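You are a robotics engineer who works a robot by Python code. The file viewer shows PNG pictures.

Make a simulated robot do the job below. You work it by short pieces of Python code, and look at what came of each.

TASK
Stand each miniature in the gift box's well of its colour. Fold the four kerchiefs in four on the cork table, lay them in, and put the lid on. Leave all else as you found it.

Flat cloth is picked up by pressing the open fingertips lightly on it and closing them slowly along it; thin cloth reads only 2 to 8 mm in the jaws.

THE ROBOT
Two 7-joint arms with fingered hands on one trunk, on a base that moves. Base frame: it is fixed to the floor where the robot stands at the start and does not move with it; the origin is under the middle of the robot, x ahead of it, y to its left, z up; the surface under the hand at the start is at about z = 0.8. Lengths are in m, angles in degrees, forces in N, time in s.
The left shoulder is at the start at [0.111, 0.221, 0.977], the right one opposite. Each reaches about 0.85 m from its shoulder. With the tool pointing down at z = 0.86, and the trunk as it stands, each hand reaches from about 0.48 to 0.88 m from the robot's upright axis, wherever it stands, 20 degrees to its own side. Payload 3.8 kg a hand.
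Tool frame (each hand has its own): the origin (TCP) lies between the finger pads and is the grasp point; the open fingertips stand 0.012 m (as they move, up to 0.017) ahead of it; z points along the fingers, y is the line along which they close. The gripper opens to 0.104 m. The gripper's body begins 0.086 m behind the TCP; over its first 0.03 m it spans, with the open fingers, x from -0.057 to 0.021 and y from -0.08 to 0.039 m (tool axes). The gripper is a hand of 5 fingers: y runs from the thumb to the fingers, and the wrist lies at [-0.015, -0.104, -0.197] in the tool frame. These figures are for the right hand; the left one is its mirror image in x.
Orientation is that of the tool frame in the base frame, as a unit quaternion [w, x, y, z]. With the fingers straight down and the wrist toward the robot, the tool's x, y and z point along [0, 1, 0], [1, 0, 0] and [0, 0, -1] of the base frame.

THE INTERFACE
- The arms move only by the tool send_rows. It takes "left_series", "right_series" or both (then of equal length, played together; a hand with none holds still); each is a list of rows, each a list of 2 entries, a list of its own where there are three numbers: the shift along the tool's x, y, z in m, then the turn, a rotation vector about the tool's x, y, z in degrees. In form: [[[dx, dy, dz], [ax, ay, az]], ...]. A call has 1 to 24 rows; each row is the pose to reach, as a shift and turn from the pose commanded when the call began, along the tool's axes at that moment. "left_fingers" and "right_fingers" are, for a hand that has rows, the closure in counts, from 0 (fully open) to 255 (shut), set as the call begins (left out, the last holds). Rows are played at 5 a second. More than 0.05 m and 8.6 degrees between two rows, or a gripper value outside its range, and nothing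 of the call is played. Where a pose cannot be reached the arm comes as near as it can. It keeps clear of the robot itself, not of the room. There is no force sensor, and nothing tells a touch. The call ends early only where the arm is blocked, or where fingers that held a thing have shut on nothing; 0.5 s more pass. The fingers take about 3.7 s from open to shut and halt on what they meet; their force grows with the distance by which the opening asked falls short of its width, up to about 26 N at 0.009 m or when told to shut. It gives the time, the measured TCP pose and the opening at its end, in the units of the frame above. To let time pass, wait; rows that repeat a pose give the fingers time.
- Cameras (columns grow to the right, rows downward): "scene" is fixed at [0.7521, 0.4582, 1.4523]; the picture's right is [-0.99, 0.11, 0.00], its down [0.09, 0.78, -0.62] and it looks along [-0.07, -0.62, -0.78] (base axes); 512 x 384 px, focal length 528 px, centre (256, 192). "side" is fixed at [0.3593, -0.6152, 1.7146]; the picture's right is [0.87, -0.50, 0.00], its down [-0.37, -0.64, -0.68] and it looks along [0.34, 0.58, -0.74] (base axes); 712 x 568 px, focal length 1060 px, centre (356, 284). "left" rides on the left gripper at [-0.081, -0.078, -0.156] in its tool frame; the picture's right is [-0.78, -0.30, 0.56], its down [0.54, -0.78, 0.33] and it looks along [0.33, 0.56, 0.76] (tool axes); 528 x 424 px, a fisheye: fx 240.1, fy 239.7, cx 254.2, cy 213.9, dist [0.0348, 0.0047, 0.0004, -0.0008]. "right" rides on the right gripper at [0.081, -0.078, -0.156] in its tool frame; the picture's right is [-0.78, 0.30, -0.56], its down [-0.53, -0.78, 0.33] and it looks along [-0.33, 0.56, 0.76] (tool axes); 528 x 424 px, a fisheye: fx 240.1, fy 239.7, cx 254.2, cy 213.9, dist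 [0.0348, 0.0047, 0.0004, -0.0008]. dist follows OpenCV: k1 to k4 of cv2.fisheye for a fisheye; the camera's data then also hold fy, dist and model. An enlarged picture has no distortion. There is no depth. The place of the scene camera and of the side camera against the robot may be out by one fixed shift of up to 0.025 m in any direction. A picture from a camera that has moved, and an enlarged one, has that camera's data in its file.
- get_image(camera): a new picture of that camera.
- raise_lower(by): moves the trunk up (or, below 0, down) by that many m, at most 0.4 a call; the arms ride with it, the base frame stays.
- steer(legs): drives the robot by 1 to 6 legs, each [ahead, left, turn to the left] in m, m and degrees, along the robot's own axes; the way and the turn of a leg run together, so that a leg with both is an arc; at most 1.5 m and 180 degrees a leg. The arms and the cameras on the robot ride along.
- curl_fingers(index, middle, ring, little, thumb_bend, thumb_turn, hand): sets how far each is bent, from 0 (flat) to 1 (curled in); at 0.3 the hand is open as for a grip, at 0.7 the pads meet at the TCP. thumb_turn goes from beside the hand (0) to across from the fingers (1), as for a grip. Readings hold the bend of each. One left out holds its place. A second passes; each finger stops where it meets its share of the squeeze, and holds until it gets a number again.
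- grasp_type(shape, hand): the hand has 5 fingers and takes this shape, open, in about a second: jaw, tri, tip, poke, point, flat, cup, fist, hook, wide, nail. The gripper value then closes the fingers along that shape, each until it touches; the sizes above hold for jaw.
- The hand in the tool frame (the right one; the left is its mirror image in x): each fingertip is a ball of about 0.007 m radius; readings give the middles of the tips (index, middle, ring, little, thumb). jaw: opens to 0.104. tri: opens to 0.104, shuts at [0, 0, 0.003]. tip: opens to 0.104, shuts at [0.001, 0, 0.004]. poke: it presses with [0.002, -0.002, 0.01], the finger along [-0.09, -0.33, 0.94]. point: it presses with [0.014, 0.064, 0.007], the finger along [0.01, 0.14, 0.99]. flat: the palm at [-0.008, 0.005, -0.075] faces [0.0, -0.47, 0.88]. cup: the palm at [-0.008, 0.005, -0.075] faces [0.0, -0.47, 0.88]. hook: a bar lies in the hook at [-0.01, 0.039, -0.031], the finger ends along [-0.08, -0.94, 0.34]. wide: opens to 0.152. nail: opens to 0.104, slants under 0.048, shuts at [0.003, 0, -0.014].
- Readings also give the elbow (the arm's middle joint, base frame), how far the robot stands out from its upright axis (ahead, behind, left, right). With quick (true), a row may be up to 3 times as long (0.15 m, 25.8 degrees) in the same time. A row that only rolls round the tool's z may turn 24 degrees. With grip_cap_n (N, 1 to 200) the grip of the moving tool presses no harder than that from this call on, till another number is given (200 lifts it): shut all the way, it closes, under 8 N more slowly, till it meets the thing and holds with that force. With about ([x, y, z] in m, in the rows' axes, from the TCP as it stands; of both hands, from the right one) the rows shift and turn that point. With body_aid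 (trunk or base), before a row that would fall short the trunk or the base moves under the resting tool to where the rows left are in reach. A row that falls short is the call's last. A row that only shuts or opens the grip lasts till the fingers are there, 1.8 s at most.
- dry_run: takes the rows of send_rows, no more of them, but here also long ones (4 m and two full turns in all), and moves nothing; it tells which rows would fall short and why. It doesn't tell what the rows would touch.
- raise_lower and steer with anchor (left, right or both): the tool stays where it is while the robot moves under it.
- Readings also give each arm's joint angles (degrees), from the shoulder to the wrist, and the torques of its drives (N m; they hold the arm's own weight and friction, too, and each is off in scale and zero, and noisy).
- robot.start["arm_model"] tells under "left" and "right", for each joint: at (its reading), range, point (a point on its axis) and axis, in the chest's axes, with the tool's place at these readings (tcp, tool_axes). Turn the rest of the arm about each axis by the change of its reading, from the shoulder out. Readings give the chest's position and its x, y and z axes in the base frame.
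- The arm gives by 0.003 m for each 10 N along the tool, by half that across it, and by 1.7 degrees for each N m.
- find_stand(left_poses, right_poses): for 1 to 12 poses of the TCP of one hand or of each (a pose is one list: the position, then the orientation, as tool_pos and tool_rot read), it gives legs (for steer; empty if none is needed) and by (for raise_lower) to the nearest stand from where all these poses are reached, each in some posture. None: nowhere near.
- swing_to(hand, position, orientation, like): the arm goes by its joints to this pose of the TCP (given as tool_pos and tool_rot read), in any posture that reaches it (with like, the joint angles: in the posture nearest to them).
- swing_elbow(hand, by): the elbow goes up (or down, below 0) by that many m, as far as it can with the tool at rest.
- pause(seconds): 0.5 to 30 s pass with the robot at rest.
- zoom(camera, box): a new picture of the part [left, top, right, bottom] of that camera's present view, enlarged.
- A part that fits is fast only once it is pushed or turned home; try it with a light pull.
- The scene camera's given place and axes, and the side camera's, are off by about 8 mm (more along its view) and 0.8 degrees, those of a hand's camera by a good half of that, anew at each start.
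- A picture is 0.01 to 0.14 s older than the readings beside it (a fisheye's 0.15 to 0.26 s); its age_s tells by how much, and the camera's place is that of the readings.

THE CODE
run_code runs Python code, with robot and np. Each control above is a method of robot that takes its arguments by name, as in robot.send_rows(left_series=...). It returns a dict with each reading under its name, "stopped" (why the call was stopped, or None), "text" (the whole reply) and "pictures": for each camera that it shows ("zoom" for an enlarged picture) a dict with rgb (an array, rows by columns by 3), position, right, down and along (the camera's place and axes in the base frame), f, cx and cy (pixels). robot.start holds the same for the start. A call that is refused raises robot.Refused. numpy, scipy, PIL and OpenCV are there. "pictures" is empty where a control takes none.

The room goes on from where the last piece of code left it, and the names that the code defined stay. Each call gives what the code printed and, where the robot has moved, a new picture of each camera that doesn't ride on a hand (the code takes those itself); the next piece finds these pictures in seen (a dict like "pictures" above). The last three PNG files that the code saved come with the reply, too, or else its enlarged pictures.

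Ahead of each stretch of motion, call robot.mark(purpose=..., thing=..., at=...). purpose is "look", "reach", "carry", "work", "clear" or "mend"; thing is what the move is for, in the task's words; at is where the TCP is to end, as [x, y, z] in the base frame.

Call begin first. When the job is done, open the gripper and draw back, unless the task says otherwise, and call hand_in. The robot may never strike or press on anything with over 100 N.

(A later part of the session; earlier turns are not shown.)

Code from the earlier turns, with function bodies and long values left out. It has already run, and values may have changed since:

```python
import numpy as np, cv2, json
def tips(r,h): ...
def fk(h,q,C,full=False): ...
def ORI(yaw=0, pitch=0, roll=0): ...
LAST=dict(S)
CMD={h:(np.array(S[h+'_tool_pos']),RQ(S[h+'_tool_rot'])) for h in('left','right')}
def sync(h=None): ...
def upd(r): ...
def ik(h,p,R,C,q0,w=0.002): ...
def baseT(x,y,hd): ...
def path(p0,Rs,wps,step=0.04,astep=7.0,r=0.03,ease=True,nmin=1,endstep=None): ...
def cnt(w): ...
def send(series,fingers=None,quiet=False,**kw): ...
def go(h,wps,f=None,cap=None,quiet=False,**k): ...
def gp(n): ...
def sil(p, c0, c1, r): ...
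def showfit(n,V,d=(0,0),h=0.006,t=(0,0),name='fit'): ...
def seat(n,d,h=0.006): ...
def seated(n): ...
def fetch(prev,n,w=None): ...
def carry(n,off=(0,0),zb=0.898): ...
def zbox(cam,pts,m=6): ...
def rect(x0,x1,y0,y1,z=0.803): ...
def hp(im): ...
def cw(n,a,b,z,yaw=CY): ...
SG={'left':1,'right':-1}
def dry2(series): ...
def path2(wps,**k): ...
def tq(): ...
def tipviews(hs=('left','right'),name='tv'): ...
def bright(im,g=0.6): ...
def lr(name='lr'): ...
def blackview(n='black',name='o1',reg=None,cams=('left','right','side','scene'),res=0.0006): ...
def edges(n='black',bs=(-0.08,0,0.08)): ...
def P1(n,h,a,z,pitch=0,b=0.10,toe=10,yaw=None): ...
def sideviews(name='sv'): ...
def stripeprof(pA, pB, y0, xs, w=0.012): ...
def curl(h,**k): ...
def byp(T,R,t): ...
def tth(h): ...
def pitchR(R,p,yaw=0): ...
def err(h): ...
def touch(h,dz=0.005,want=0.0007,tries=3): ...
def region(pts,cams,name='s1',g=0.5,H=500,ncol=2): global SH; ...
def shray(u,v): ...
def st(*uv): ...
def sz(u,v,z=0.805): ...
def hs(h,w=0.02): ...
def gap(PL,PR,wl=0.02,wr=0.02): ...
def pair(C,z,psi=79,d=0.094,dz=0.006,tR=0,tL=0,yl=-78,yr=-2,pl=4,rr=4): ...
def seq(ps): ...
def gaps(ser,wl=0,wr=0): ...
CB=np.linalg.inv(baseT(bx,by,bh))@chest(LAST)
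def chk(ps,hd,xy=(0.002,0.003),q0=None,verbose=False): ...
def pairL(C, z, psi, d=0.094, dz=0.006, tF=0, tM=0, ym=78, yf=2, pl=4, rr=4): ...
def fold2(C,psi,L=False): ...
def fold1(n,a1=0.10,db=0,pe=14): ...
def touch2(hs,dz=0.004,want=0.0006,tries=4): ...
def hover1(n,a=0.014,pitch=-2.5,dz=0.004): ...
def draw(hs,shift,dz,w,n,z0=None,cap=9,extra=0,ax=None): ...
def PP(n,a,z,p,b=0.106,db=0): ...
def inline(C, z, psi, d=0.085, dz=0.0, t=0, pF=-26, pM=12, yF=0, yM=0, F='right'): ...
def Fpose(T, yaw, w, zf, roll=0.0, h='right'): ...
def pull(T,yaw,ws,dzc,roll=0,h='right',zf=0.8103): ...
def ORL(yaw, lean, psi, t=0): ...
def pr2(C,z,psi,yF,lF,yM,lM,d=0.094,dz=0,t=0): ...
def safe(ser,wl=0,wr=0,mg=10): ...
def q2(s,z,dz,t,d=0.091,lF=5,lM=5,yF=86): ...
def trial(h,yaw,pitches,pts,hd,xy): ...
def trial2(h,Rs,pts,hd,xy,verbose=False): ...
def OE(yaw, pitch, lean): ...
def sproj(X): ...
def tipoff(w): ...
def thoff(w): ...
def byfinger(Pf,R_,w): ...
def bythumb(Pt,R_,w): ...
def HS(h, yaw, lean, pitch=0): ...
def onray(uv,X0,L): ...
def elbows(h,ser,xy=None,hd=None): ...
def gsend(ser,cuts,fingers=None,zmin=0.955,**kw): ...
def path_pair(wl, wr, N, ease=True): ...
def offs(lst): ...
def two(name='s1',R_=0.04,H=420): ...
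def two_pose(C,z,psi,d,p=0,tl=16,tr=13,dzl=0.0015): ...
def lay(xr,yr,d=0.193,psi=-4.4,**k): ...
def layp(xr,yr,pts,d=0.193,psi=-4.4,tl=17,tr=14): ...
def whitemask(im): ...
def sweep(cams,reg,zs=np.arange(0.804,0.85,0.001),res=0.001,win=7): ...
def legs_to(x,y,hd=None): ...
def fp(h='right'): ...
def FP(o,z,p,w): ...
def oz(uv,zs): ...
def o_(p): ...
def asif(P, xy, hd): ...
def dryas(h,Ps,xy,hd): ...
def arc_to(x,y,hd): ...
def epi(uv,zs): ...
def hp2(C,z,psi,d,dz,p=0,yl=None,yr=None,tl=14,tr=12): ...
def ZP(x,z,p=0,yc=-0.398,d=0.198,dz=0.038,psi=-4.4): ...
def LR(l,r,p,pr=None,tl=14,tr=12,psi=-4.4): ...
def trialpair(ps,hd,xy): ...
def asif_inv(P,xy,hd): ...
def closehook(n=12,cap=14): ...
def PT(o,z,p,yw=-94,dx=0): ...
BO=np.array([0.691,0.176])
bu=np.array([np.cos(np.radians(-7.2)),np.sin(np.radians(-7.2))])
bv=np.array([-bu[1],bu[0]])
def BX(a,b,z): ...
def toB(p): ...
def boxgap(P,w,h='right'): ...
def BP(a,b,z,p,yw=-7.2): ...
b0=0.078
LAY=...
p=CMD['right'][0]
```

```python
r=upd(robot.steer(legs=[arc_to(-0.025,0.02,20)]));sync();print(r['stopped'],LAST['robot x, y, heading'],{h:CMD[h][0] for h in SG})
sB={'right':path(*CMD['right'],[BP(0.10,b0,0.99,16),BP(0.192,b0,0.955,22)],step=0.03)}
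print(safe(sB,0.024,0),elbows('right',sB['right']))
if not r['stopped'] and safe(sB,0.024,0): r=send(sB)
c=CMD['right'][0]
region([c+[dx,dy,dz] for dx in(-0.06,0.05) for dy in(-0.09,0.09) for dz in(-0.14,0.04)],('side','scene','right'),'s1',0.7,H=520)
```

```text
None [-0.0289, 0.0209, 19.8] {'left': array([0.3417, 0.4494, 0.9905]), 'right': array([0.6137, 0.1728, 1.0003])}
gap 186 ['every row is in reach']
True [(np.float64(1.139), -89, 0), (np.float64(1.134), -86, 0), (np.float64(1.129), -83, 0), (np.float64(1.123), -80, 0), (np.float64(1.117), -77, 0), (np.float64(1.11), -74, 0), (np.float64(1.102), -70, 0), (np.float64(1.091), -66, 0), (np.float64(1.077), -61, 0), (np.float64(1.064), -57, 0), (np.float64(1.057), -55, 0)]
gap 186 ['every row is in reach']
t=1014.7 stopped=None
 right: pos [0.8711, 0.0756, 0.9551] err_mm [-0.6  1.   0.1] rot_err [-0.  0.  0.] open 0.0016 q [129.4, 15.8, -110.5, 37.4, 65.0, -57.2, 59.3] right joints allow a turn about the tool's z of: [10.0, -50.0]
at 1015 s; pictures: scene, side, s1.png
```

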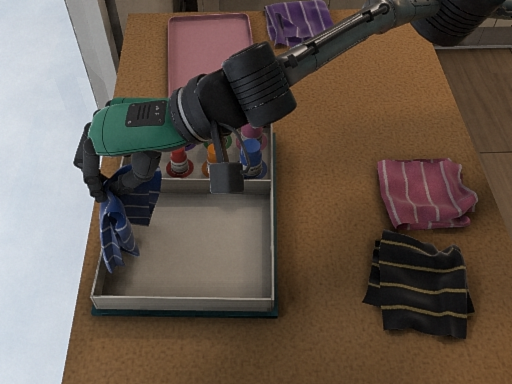

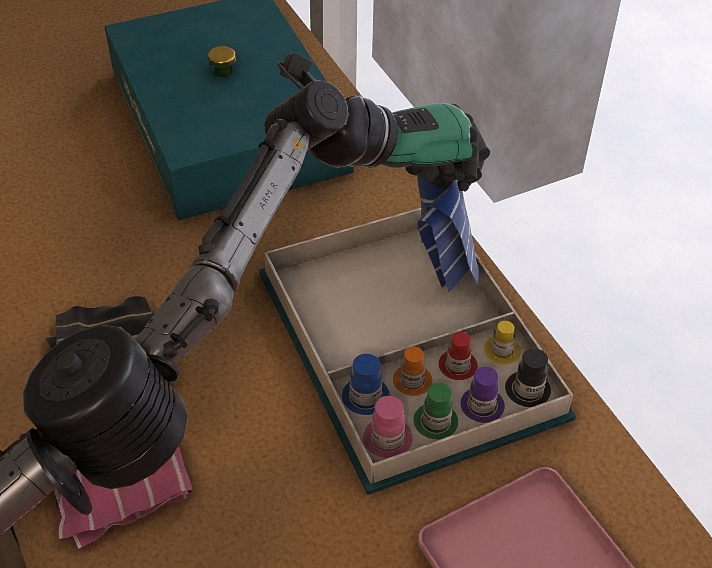

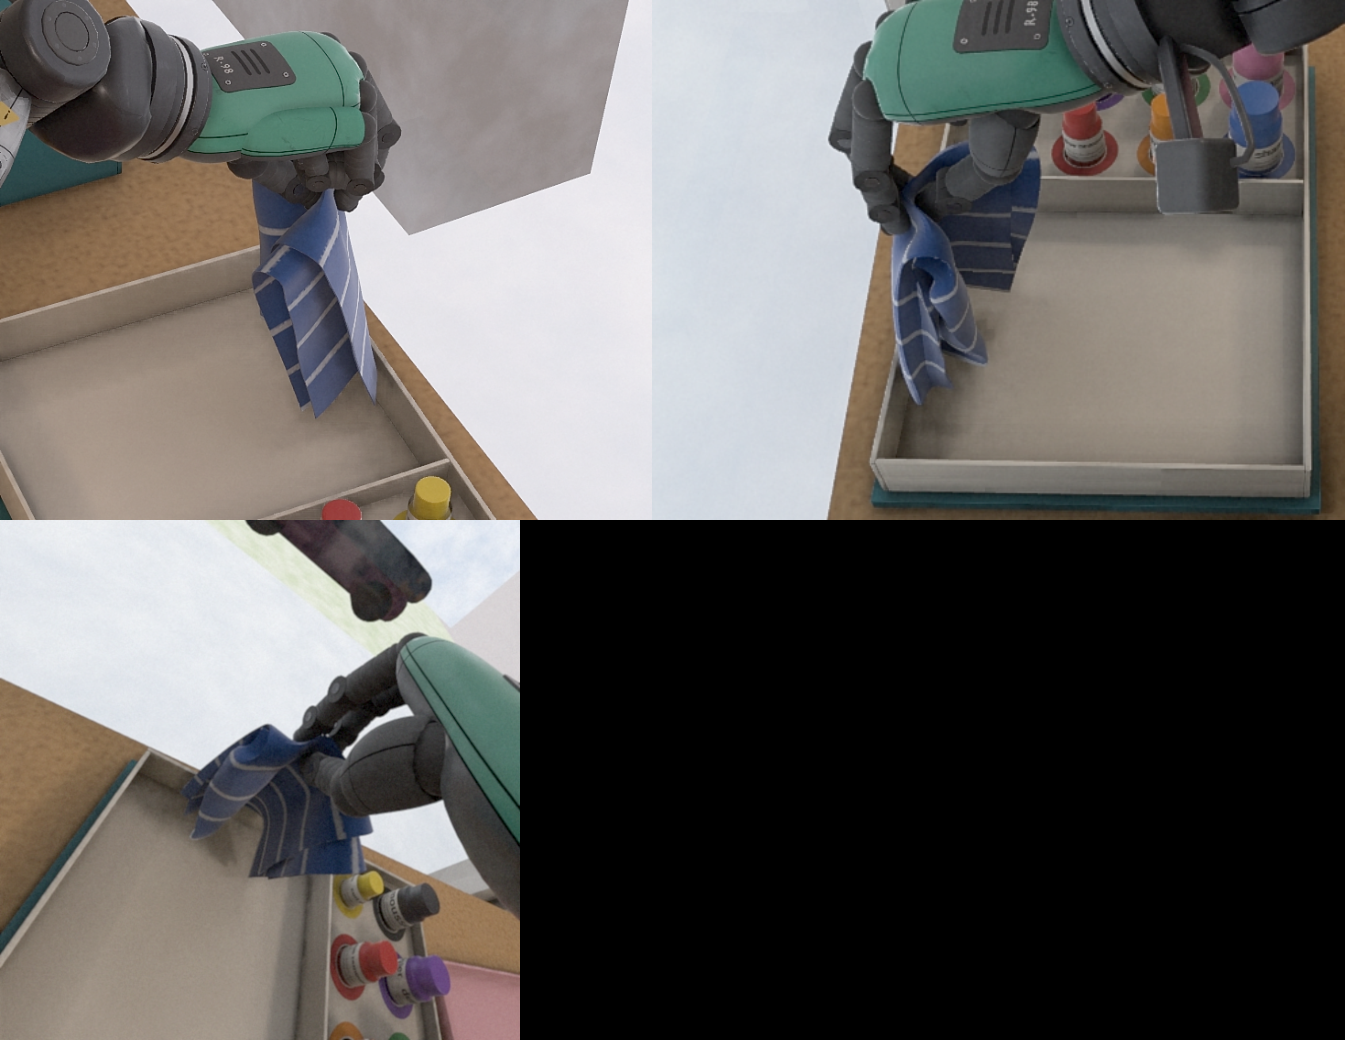

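```python
for n_,uv in (('L near',((985,362),(195,838))),('L far',((920,404),(184,793))),('L mid',((950,386),(187,812))),('R a',((1012,292),(301,406))),('R b',((250,877),(301,406))),('R c',((1012,292),(250,877))),('R d',((316,417),(268,877))),('R e',((316,417),(1008,292)))):
    X,e=st(*uv);print(n_,X,e,toB(X).round(4))
print(toB(CMD['right'][0]))
for z in (0.83,0.84,0.85,0.86): print(z,toB(sz(377,401,z)).round(3),toB(sz(316,417,z)).round(3),toB(sz(301,406,z)).round(3))
```

```text
L near [0.8558 0.0972 0.8483] [np.float64(0.7), np.float64(0.7)] [0.1734 0.0575 0.8483]
L far [0.8915 0.1119 0.8369] [np.float64(1.1), np.float64(1.1)] [0.207  0.0385 0.8369]
L mid [0.8748 0.1065 0.8428] [np.float64(0.8), np.float64(0.8)] [0.1911 0.0459 0.8428]
R a [0.8452 0.0423 0.8314] [np.float64(0.7), np.float64(0.7)] [0.1697 0.1133 0.8314]
R b [0.8461 0.0415 0.8327] [np.float64(0.7), np.float64(0.7)] [0.1707 0.114  0.8327]
R c [0.8445 0.0445 0.8361] [np.float64(1.4), np.float64(1.4)] [0.1688 0.1112 0.8361]
R d [0.8471 0.0279 0.8367] [np.float64(1.3), np.float64(1.3)] [0.1734 0.1274 0.8367]
R e [0.8501 0.0365 0.8245] [np.float64(2.2), np.float64(2.2)] [0.1753 0.1185 0.8245]
[0.192 0.078 0.955]
0.83 [0.212 0.125 0.83 ] [0.175 0.123 0.83 ] [0.171 0.112 0.83 ]
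0.84 [0.206 0.132 0.84 ] [0.17 0.13 0.84] [0.166 0.12  0.84 ]
0.85 [0.201 0.14  0.85 ] [0.166 0.138 0.85 ] [0.162 0.128 0.85 ]
0.86 [0.196 0.148 0.86 ] [0.161 0.146 0.86 ] [0.157 0.136 0.86 ]
at 1015 s; pictures: none, as the robot has not moved
```

```python
b0=0.078
W1=[BP(0.15,b0,0.975,14),BP(0.0,b0,0.978,-6),BP(-0.04,b0,0.965,-14),BP(-0.04,b0,0.935,-16)]
W2=[BP(0.0,b0,0.915,-20),BP(0.04,b0,0.882,-20),BP(0.09,b0,0.853,-12),BP(0.135,b0,0.838,-4),BP(0.160,b0,0.832,1)]
sC=path(*CMD['right'],W1+W2[:3],step=0.028,r=0.03)
sD=path(*W2[2],W2[3:],step=0.015)
print(len(sC),len(sD),safe({'right':sC},0.024,0),min(boxgap(P,0) for P in sC+sD),elbows('right',sC+sD)[::3])
print(dry2({'right':[W2[2]]+W2[3:]+[BP(0.19,b0,0.832,10)]})[:400])
```

```text
gap 295 ['every row is in reach']
17 7 True (26, 1, 6) [(np.float64(1.063), -59, 0), (np.float64(1.091), -74, 0), (np.float64(1.105), -85, 0), (np.float64(1.096), -91, 0), (np.float64(1.064), -88, 0), (np.float64(1.038), -78, 0), (np.float64(1.027), -72, 0), (np.float64(1.006), -64, 2)]
every row is in reach
right fingertips at the last pose, as now bent (base frame): [[0.877, 0.085, 0.829], [0.873, 0.065, 0.83], [0.85, 0.053, 0.895], [0.846, 0.041, 0.9], [0.863, 0.077, 0.829]]
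at 1015 s; pictures: scene, side
```

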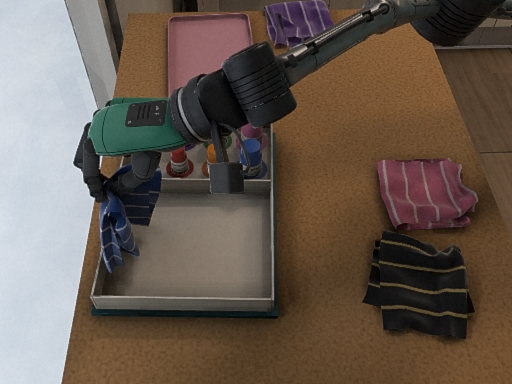

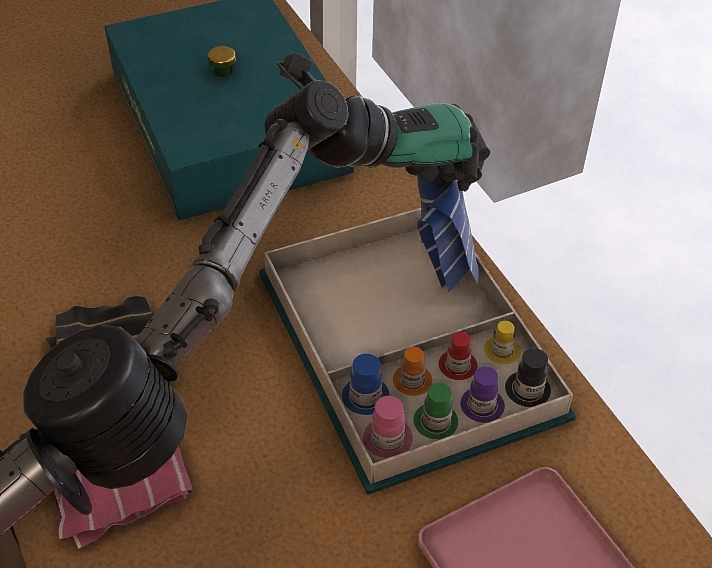

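```python
robot.mark(purpose='carry',thing='blue kerchief',at=W2[-1][0].round(3).tolist())
ok=gsend({'right':sC},[])
def boxview(name='s1',cams=('side','scene','right'),H=480):
    region([BX(-0.04,0,0.80),BX(0.223,0,0.80),BX(-0.04,0.21,0.80),BX(0.223,0.21,0.86),BX(0.223,0,0.86),BX(-0.04,0,0.86)],cams,name,0.75,H=H)
boxview()
```

```text
17 None {'right': (1.0359, [87.5, -77.2, 47.6])}
at 1019 s; pictures: scene, side, s1.png
```

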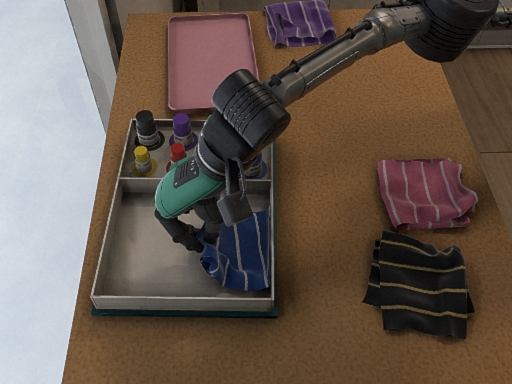

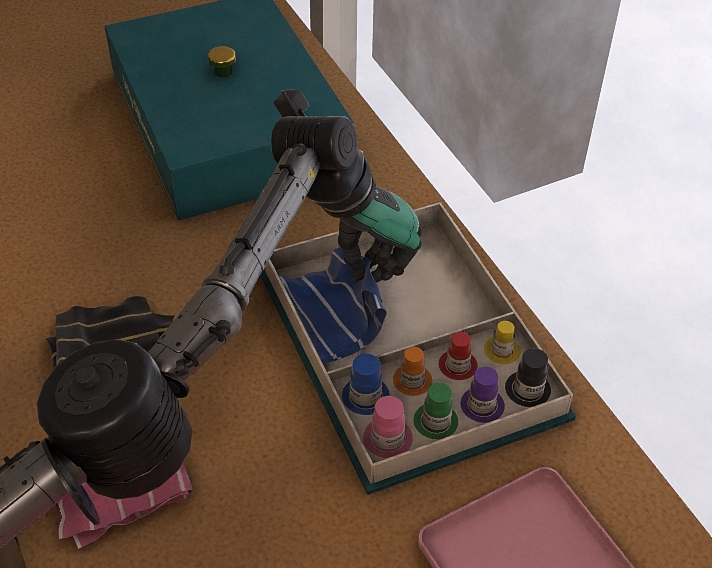

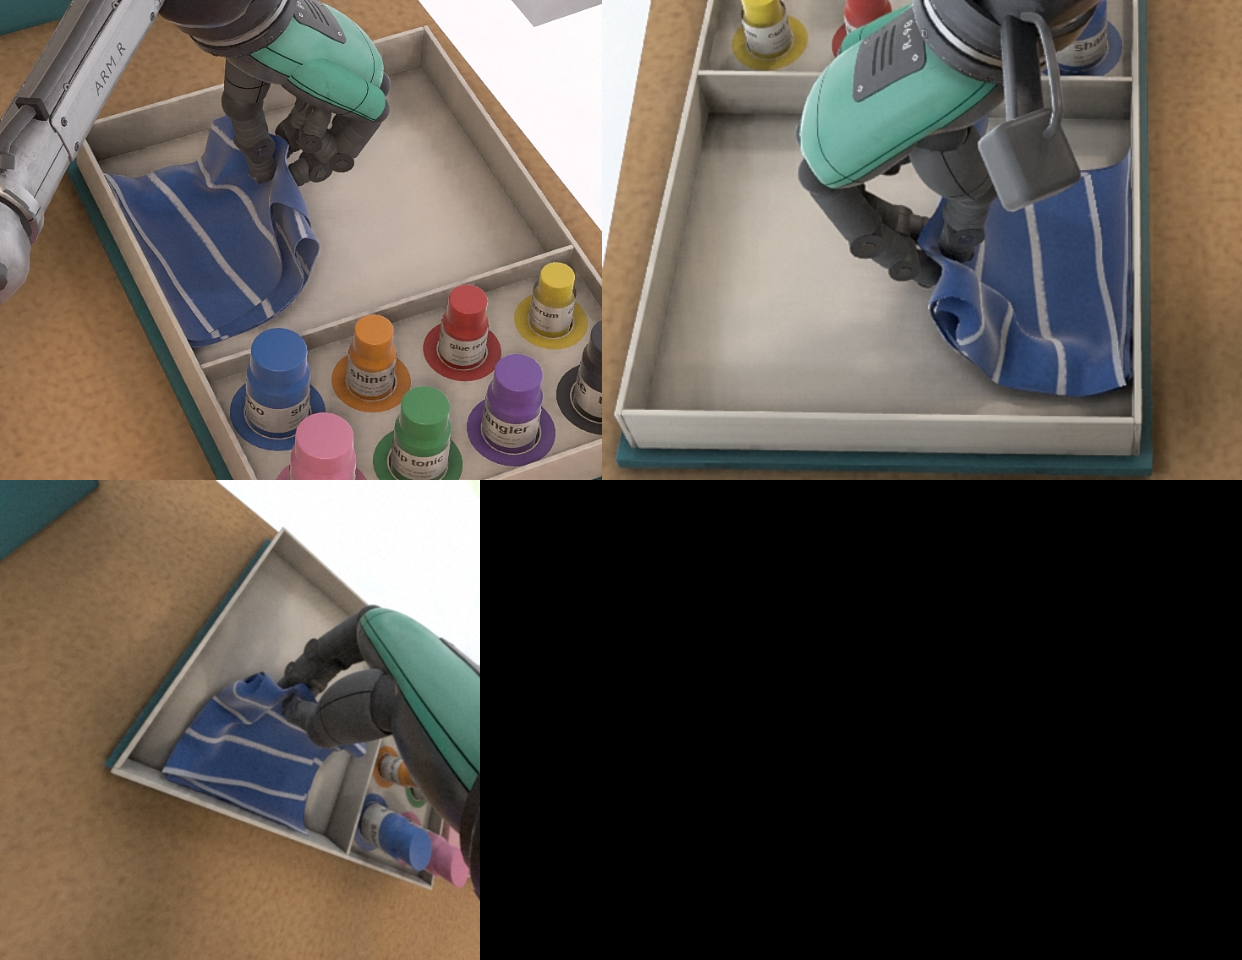

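```python
E=BP(0.156,0.074,0.829,1)
sD=path(*CMD['right'],[BP(0.13,0.075,0.837,-5),E],step=0.016)
Pt=E[0]+E[1].apply(thoff(0.002));w=0.028
rel=[bythumb(Pt+[0,0,0.001*k],ORI(-7.2,1+1.5*k,0),0.002+(w-0.002)*min(1,k/4.6)) for k in range(1,6)]
print([boxgap(P,w) for P in rel],dry2({'right':sD+rel})[:60])
r=send({'right':sD})
boxview('s2',('side','scene'),H=420)
robot.mark(purpose='clear',thing='blue kerchief',at=rel[-1][0].round(3).tolist())
r=send({'right':rel},{'right':cnt(w)})
boxview()
```

```text
[(14, 1, 6), (13, 1, 6), (13, 1, 6), (13, 1, 1), (15, 1, 1)] every row is in reach
right fingertips at the last pose, as 
t=1020.6 stopped=None
 right: pos [0.8347, 0.0841, 0.8293] err_mm [-1.8  1.1  0.3] rot_err [ 0.1  0.2 -0.1] open 0.0016 q [118.0, 8.1, -105.2, 19.7, 80.6, -62.8, 43.9] right joints allow a turn about the tool's z of: [0.0, -30.0]
t=1022.1 stopped=None
 right: pos [0.8478, 0.0825, 0.8369] err_mm [-1.   1.  -0.2] rot_err [-0.  -0.  -0.2] open 0.0289 q [120.4, 14.4, -109.5, 33.9, 73.0, -58.4, 56.0] right joints allow a turn about the tool's z of: [10.0, -40.0]
at 1022 s; pictures: scene, side, s2.png, s1.png
```

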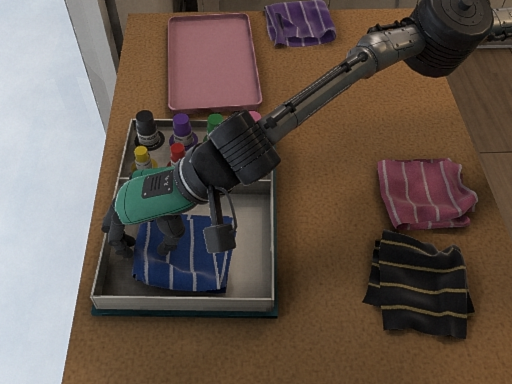

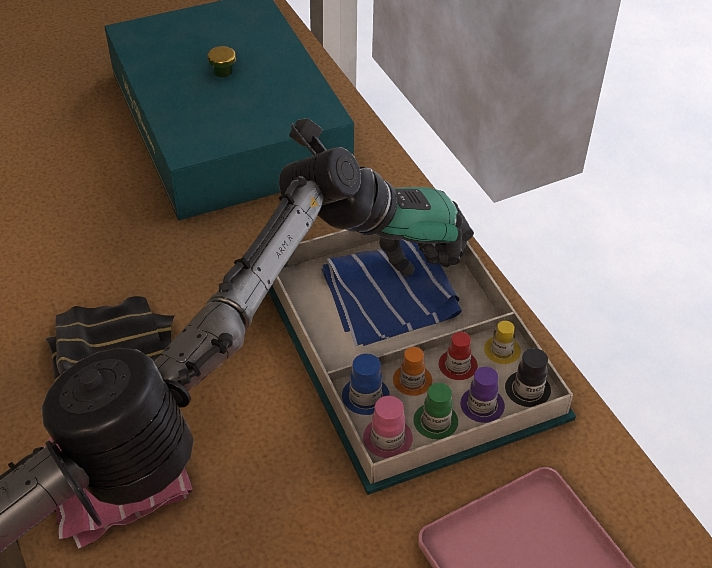

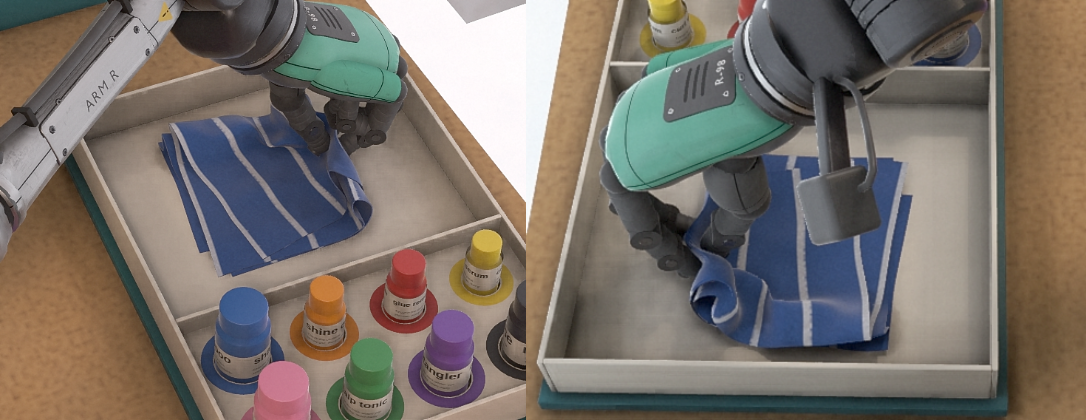

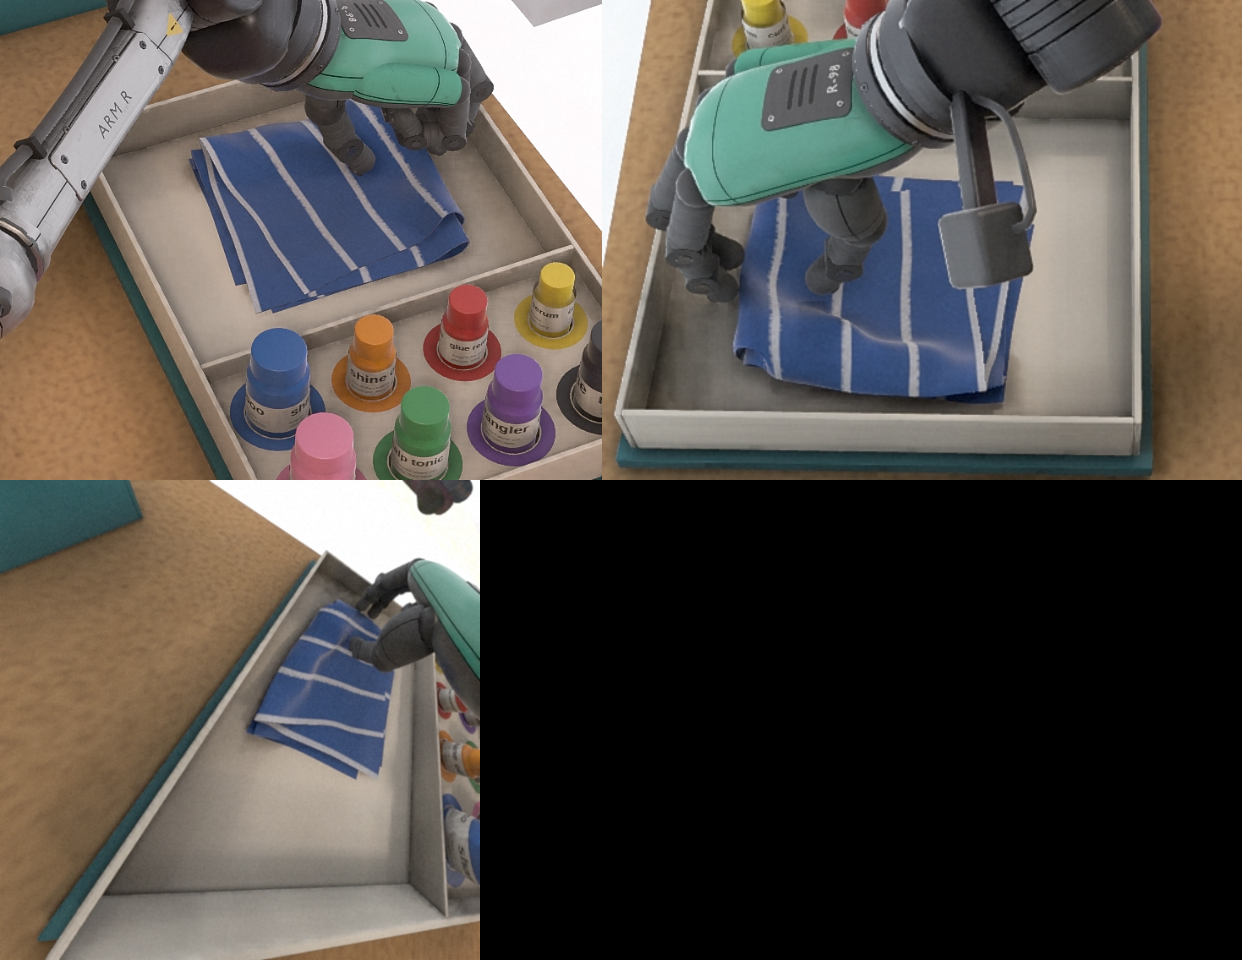

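```python
robot.mark(purpose='reach',thing='pink kerchief',at=[0.49,0.005,0.82])
p=CMD['right'][0]
sE=path(*CMD['right'],[(p+[-0.008,0,0.06],ORI(-7,8)),(np.array([0.66,0.04,0.93]),ORI(-2,0)),(np.array([0.50,0.005,0.885]),ORI(3,-6))],step=0.04)
print(safe({'right':sE},0.024,0.04),elbows('right',sE)[::2])
r=send({'right':sE[:3]},quiet=True)
r=send({'right':sE[3:]},{'right':cnt(0.044)})
region([[0.35,-0.075,0.8],[0.53,-0.075,0.8],[0.35,0.10,0.80],[0.53,0.10,0.80],[0.53,0.1,0.84],[0.53,-0.07,0.84]],('side','scene','right','left'),'s1',0.7,H=520)
blackview(name='o1',reg=(0.33,0.60,-0.10,0.26),cams=('side','scene','right'),res=0.0006)
```

```text
gap 246 ['every row is in reach']
True [(np.float64(1.022), -59, 0), (np.float64(1.064), -67, 0), (np.float64(1.084), -75, 0), (np.float64(1.089), -81, 0), (np.float64(1.08), -84, 0), (np.float64(1.069), -87, 0)]
t=1025.5 stopped=None
 right: pos [0.4993, 0.007, 0.8857] err_mm [-0.7  2.   0.7] rot_err [-0.2 -0.2 -0.1] open 0.0437 q [151.8, 62.1, -110.8, 129.7, 83.3, -86.4, 82.1] right joints allow a turn about the tool's z of: [120.0, -230.0]
at 1026 s; pictures: scene, side, s1.png, o1.png
```

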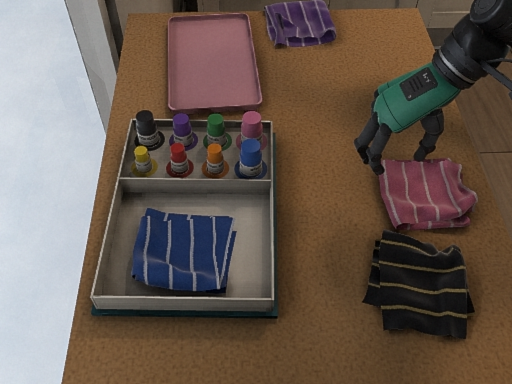

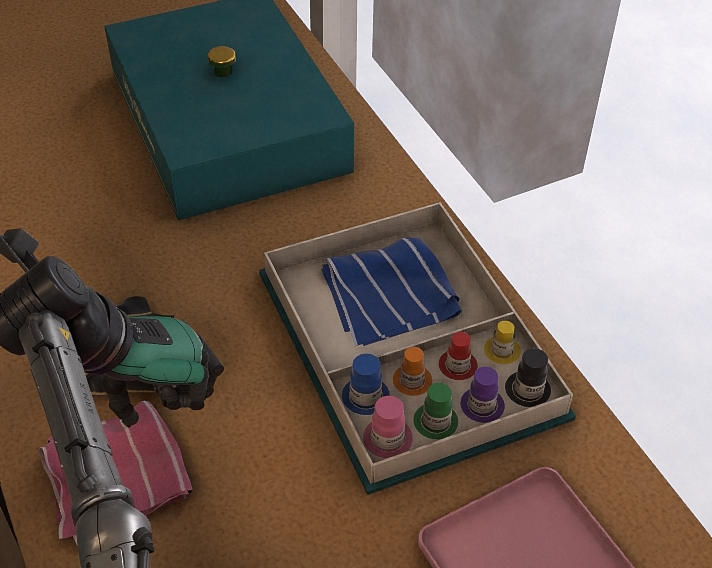

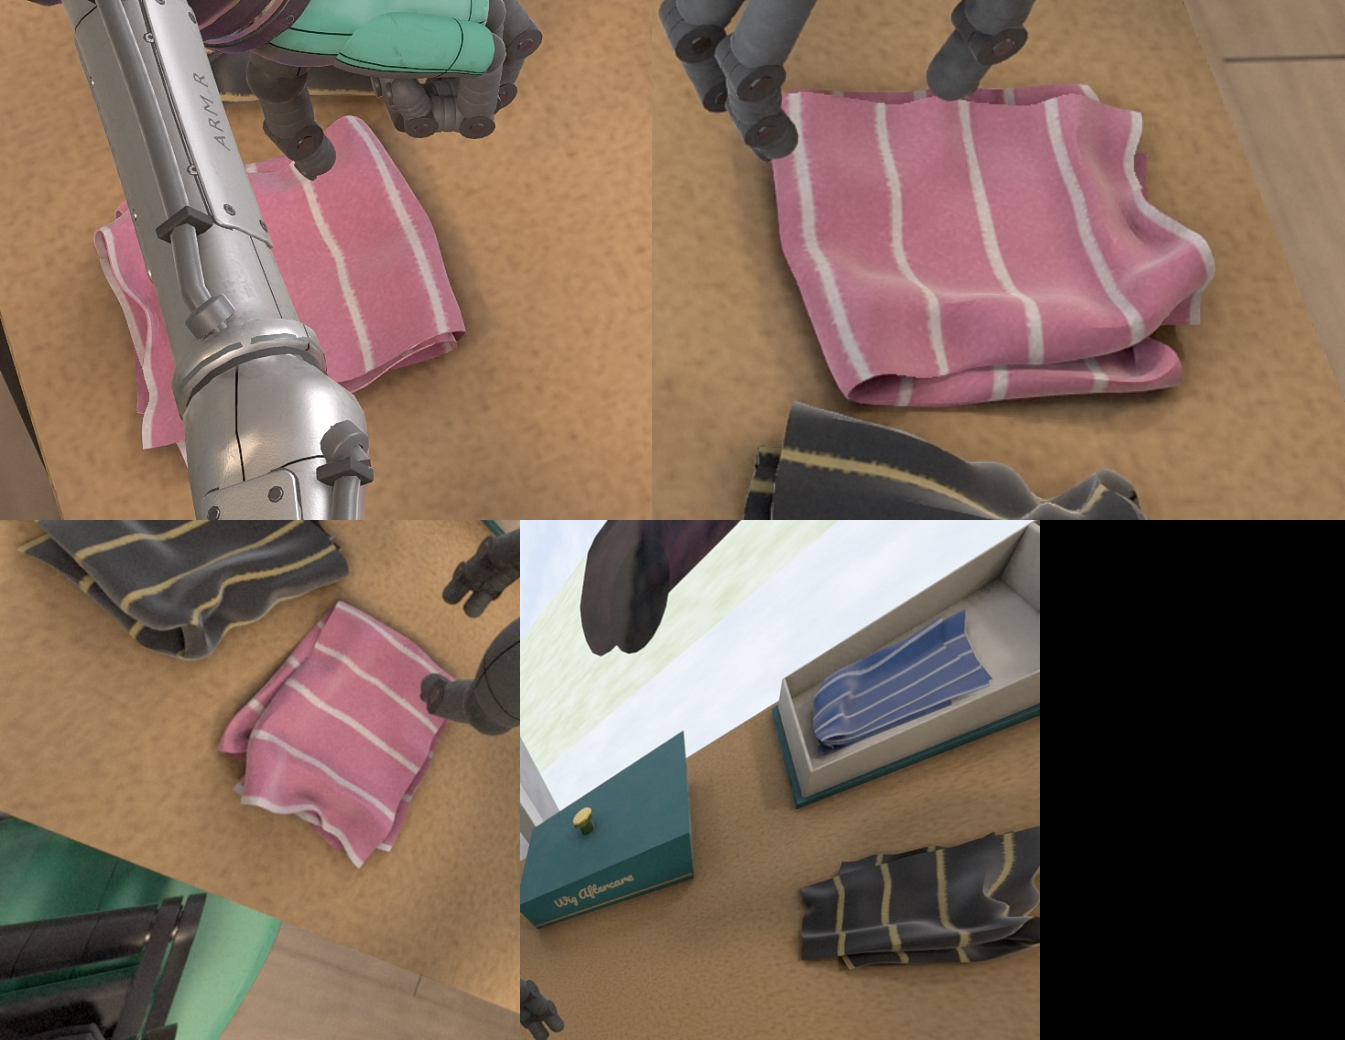

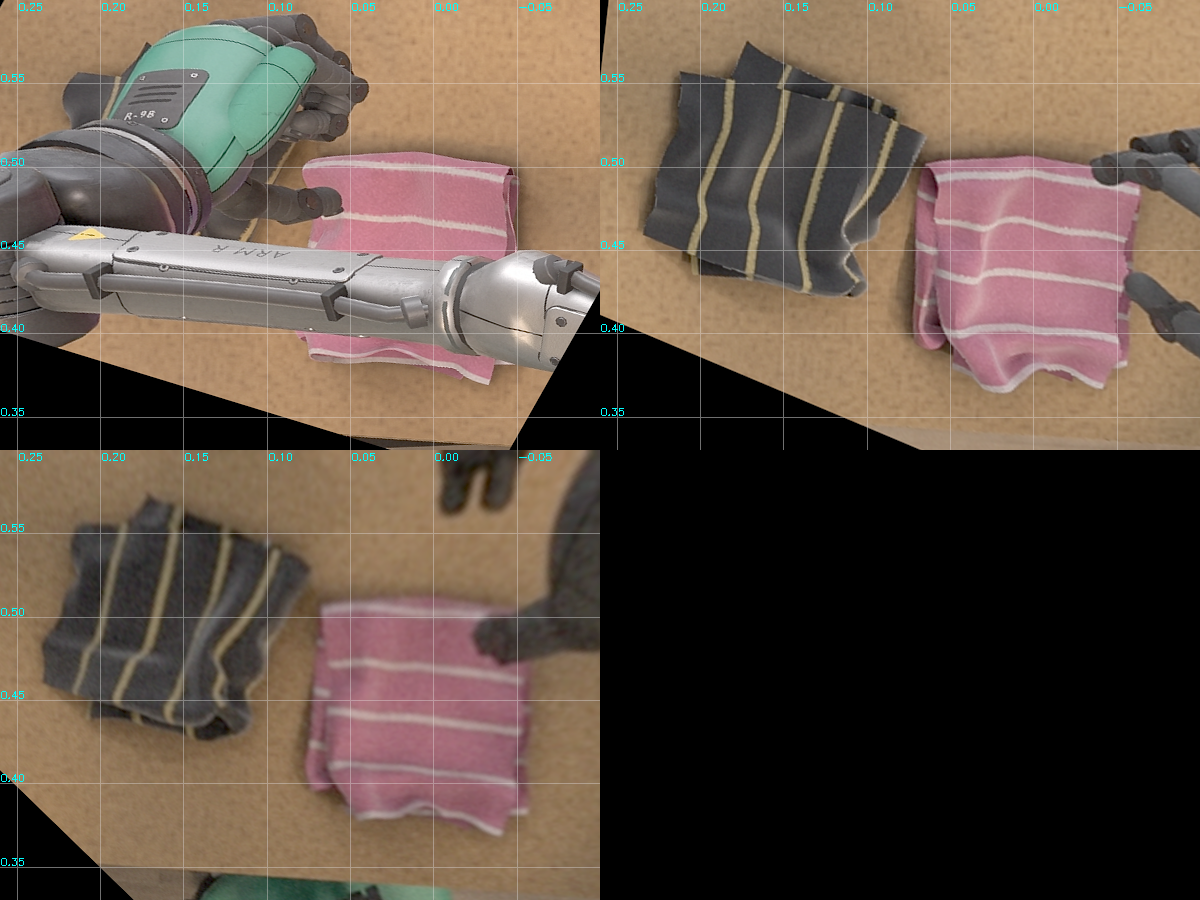

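```python
w=0.031;Rp=ORI(-2,-3.5,0);Pt=np.array([0.4745,0.011,0.8165])
P=bythumb(Pt,Rp,w);print(P[0],(P[0]+Rp.apply(tipoff(w))).round(4))
sF=path(*CMD['right'],[(P[0]+[0,0,0.02],Rp),P],step=0.018)
r=send({'right':sF},{'right':cnt(w)})
print(tips(LAST,'right')[[0,1,4]].round(4))
def pinchview(name='s1',cams=('side','scene','right'),R_=0.07,H=480):
    c=CMD['right'][0];region([[c[0]+a,c[1]+b,z] for a in(-R_,R_*0.7) for b in(-R_,R_) for z in(0.804,c[2]+0.03)],cams,name,0.65,H=H)
pinchview()
```

```text
[0.4981 0.0102 0.8176] [0.5203 0.0094 0.8122]
t=1027.1 stopped=None
 right: pos [0.4973, 0.0119, 0.818] err_mm [-0.8  1.7  0.4] rot_err [-0.1  0.3 -0.2] open 0.0296 q [144.0, 60.4, -115.2, 134.2, 71.0, -84.3, 95.3] right joints allow a turn about the tool's z of: [90.0, -250.0]
[[0.5197 0.0202 0.8126]
 [0.5193 0.0024 0.8129]
 [0.4745 0.013  0.8163]]
at 1027 s; pictures: scene, side, s1.png
```

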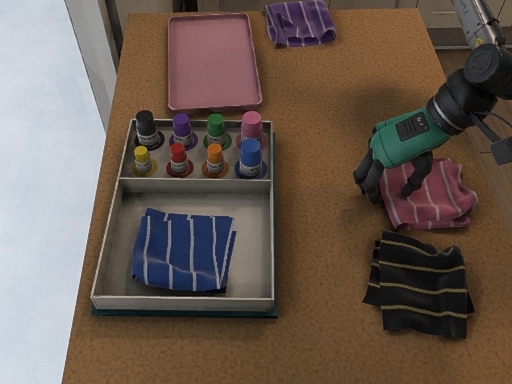

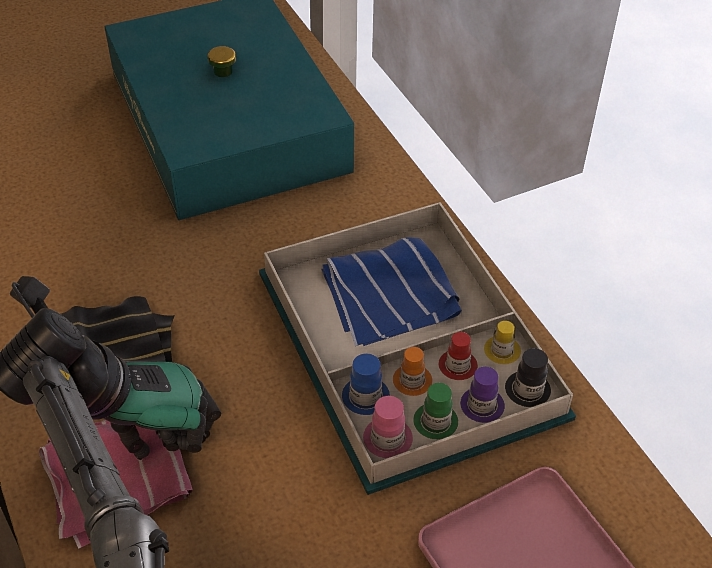

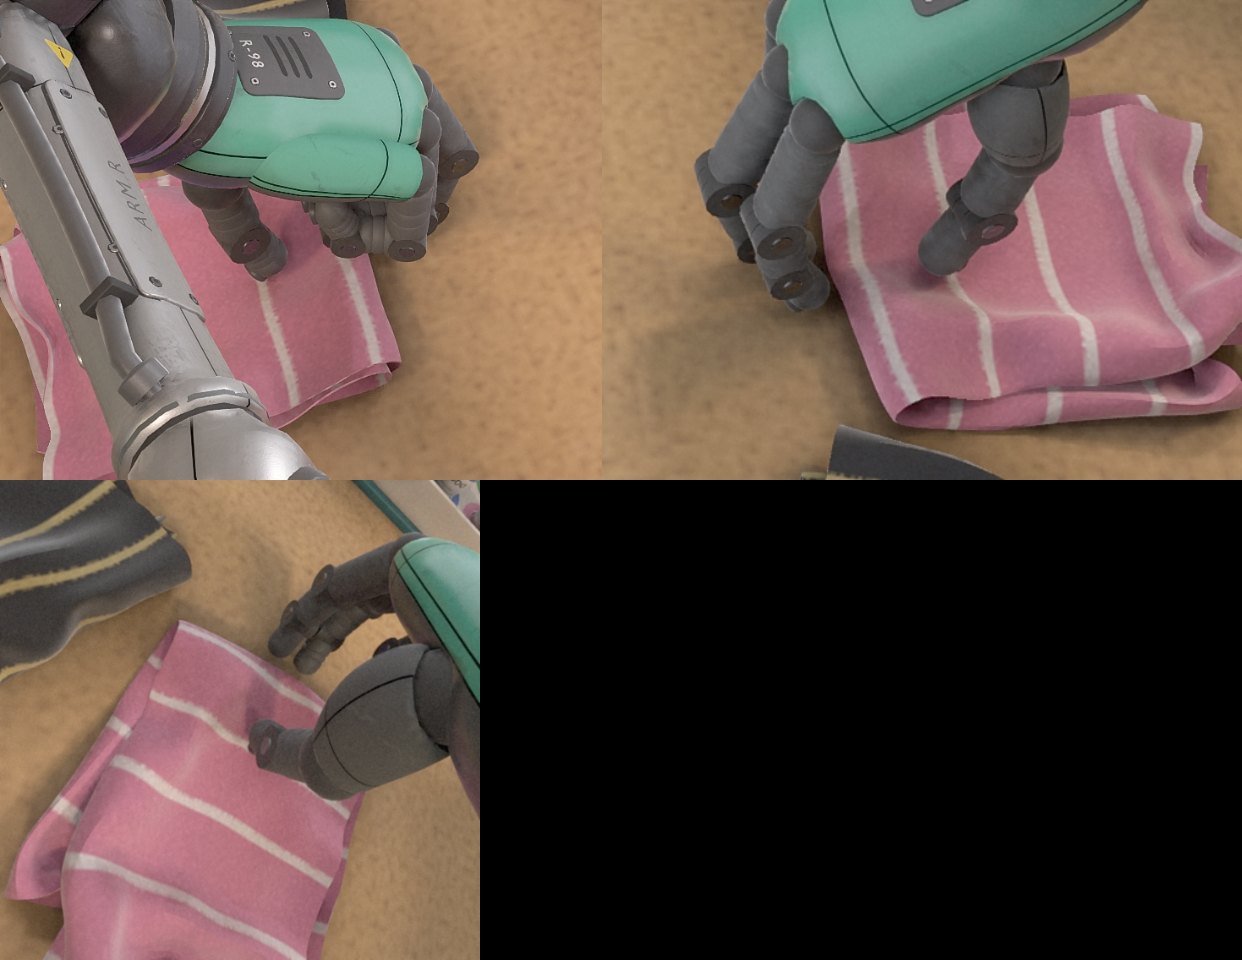

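```python
z0=touch2(['right'],dz=0.0027,want=0.0006,tries=3);print(z0)
draw(['right'],0.0085,0.0,0.014,4,z0=z0,cap=14)
pinchview(cams=('scene','right'),R_=0.06,H=520)
```

```text
right z 0.8149 press 0.1 tips [0.81   0.8103 0.8137]
right z 0.8139 press 1.2 tips [0.8101 0.8104 0.8138]
{'right': np.float64(0.8144606963169856)}
right t 1030.2 None open 0.0121 err [-1.   1.5  0.1] [[0.5001, 0.0185, 0.8112], [0.499, 0.003, 0.8117], [0.4836, 0.0131, 0.8147]]
at 1031 s; pictures: scene, side, s1.png
```

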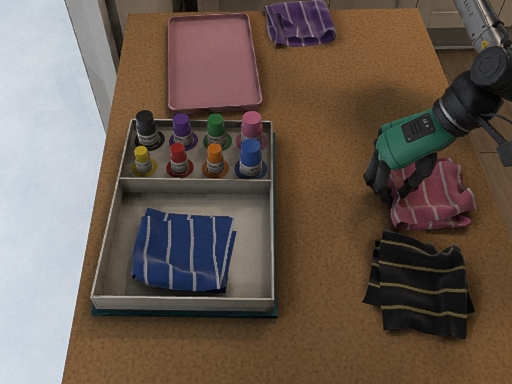

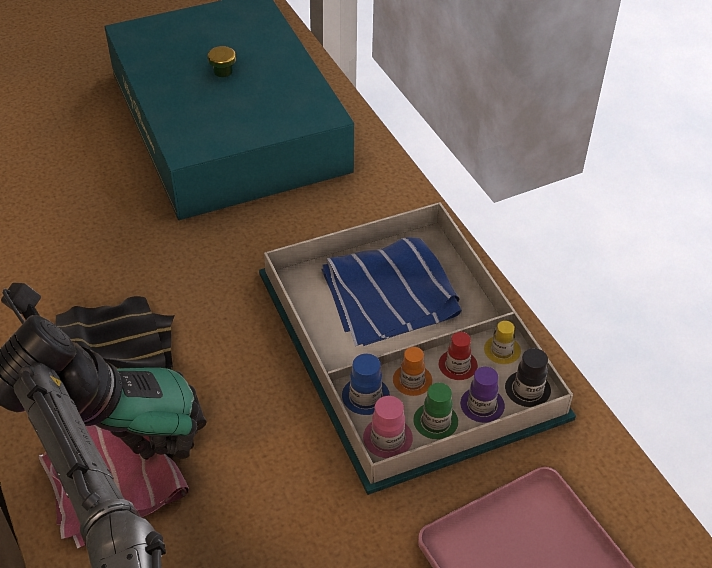

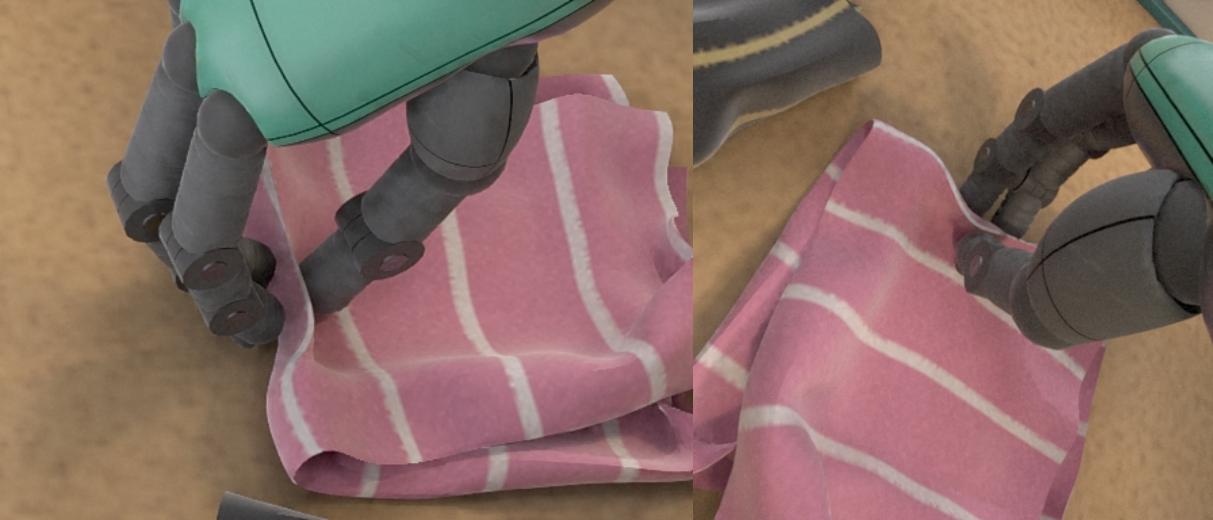

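```python
print(tips(LAST,'right')[[0,1,4]].round(4),LAST['right_opening'])
draw(['right'],0.002,0.0,0,3,cap=16)
robot.mark(purpose='carry',thing='pink kerchief',at=BX(0.13,0.1,0.84).round(3).tolist())
p=CMD['right'][0]
r=go('right',[(p+[0.004,0,0.02],ORI(-2,-6)),(p+[0.02,-0.002,0.045],ORI(-2,-14))],step=0.014)
c=CMD['right'][0]
region([[c[0]+a,c[1]+b,z] for a in(-0.13,0.04) for b in(-0.08,0.08) for z in(0.804,c[2]+0.02)],('side','scene','right','left'),'s1',0.65,H=520)
```

```text
[[0.5001 0.0185 0.8112]
 [0.499  0.003  0.8117]
 [0.4836 0.0131 0.8147]] 0.0121
right t 1032.2 None open 0.0074 err [-0.6  0.8  0.2] [[0.4956, 0.0186, 0.8107], [0.4948, 0.0029, 0.8118], [0.4814, 0.0121, 0.813]]
t=1033.5 stopped=None
 right: pos [0.5069, 0.0096, 0.8598] err_mm [-0.7  1.1  0.3] rot_err [ 0.1  0.1 -0.1] open 0.007 q [144.9, 59.8, -109.1, 123.2, 87.0, -87.2, 83.2] right joints allow a turn about the tool's z of: [120.0, -220.0]
at 1034 s; pictures: scene, side, s1.png
```

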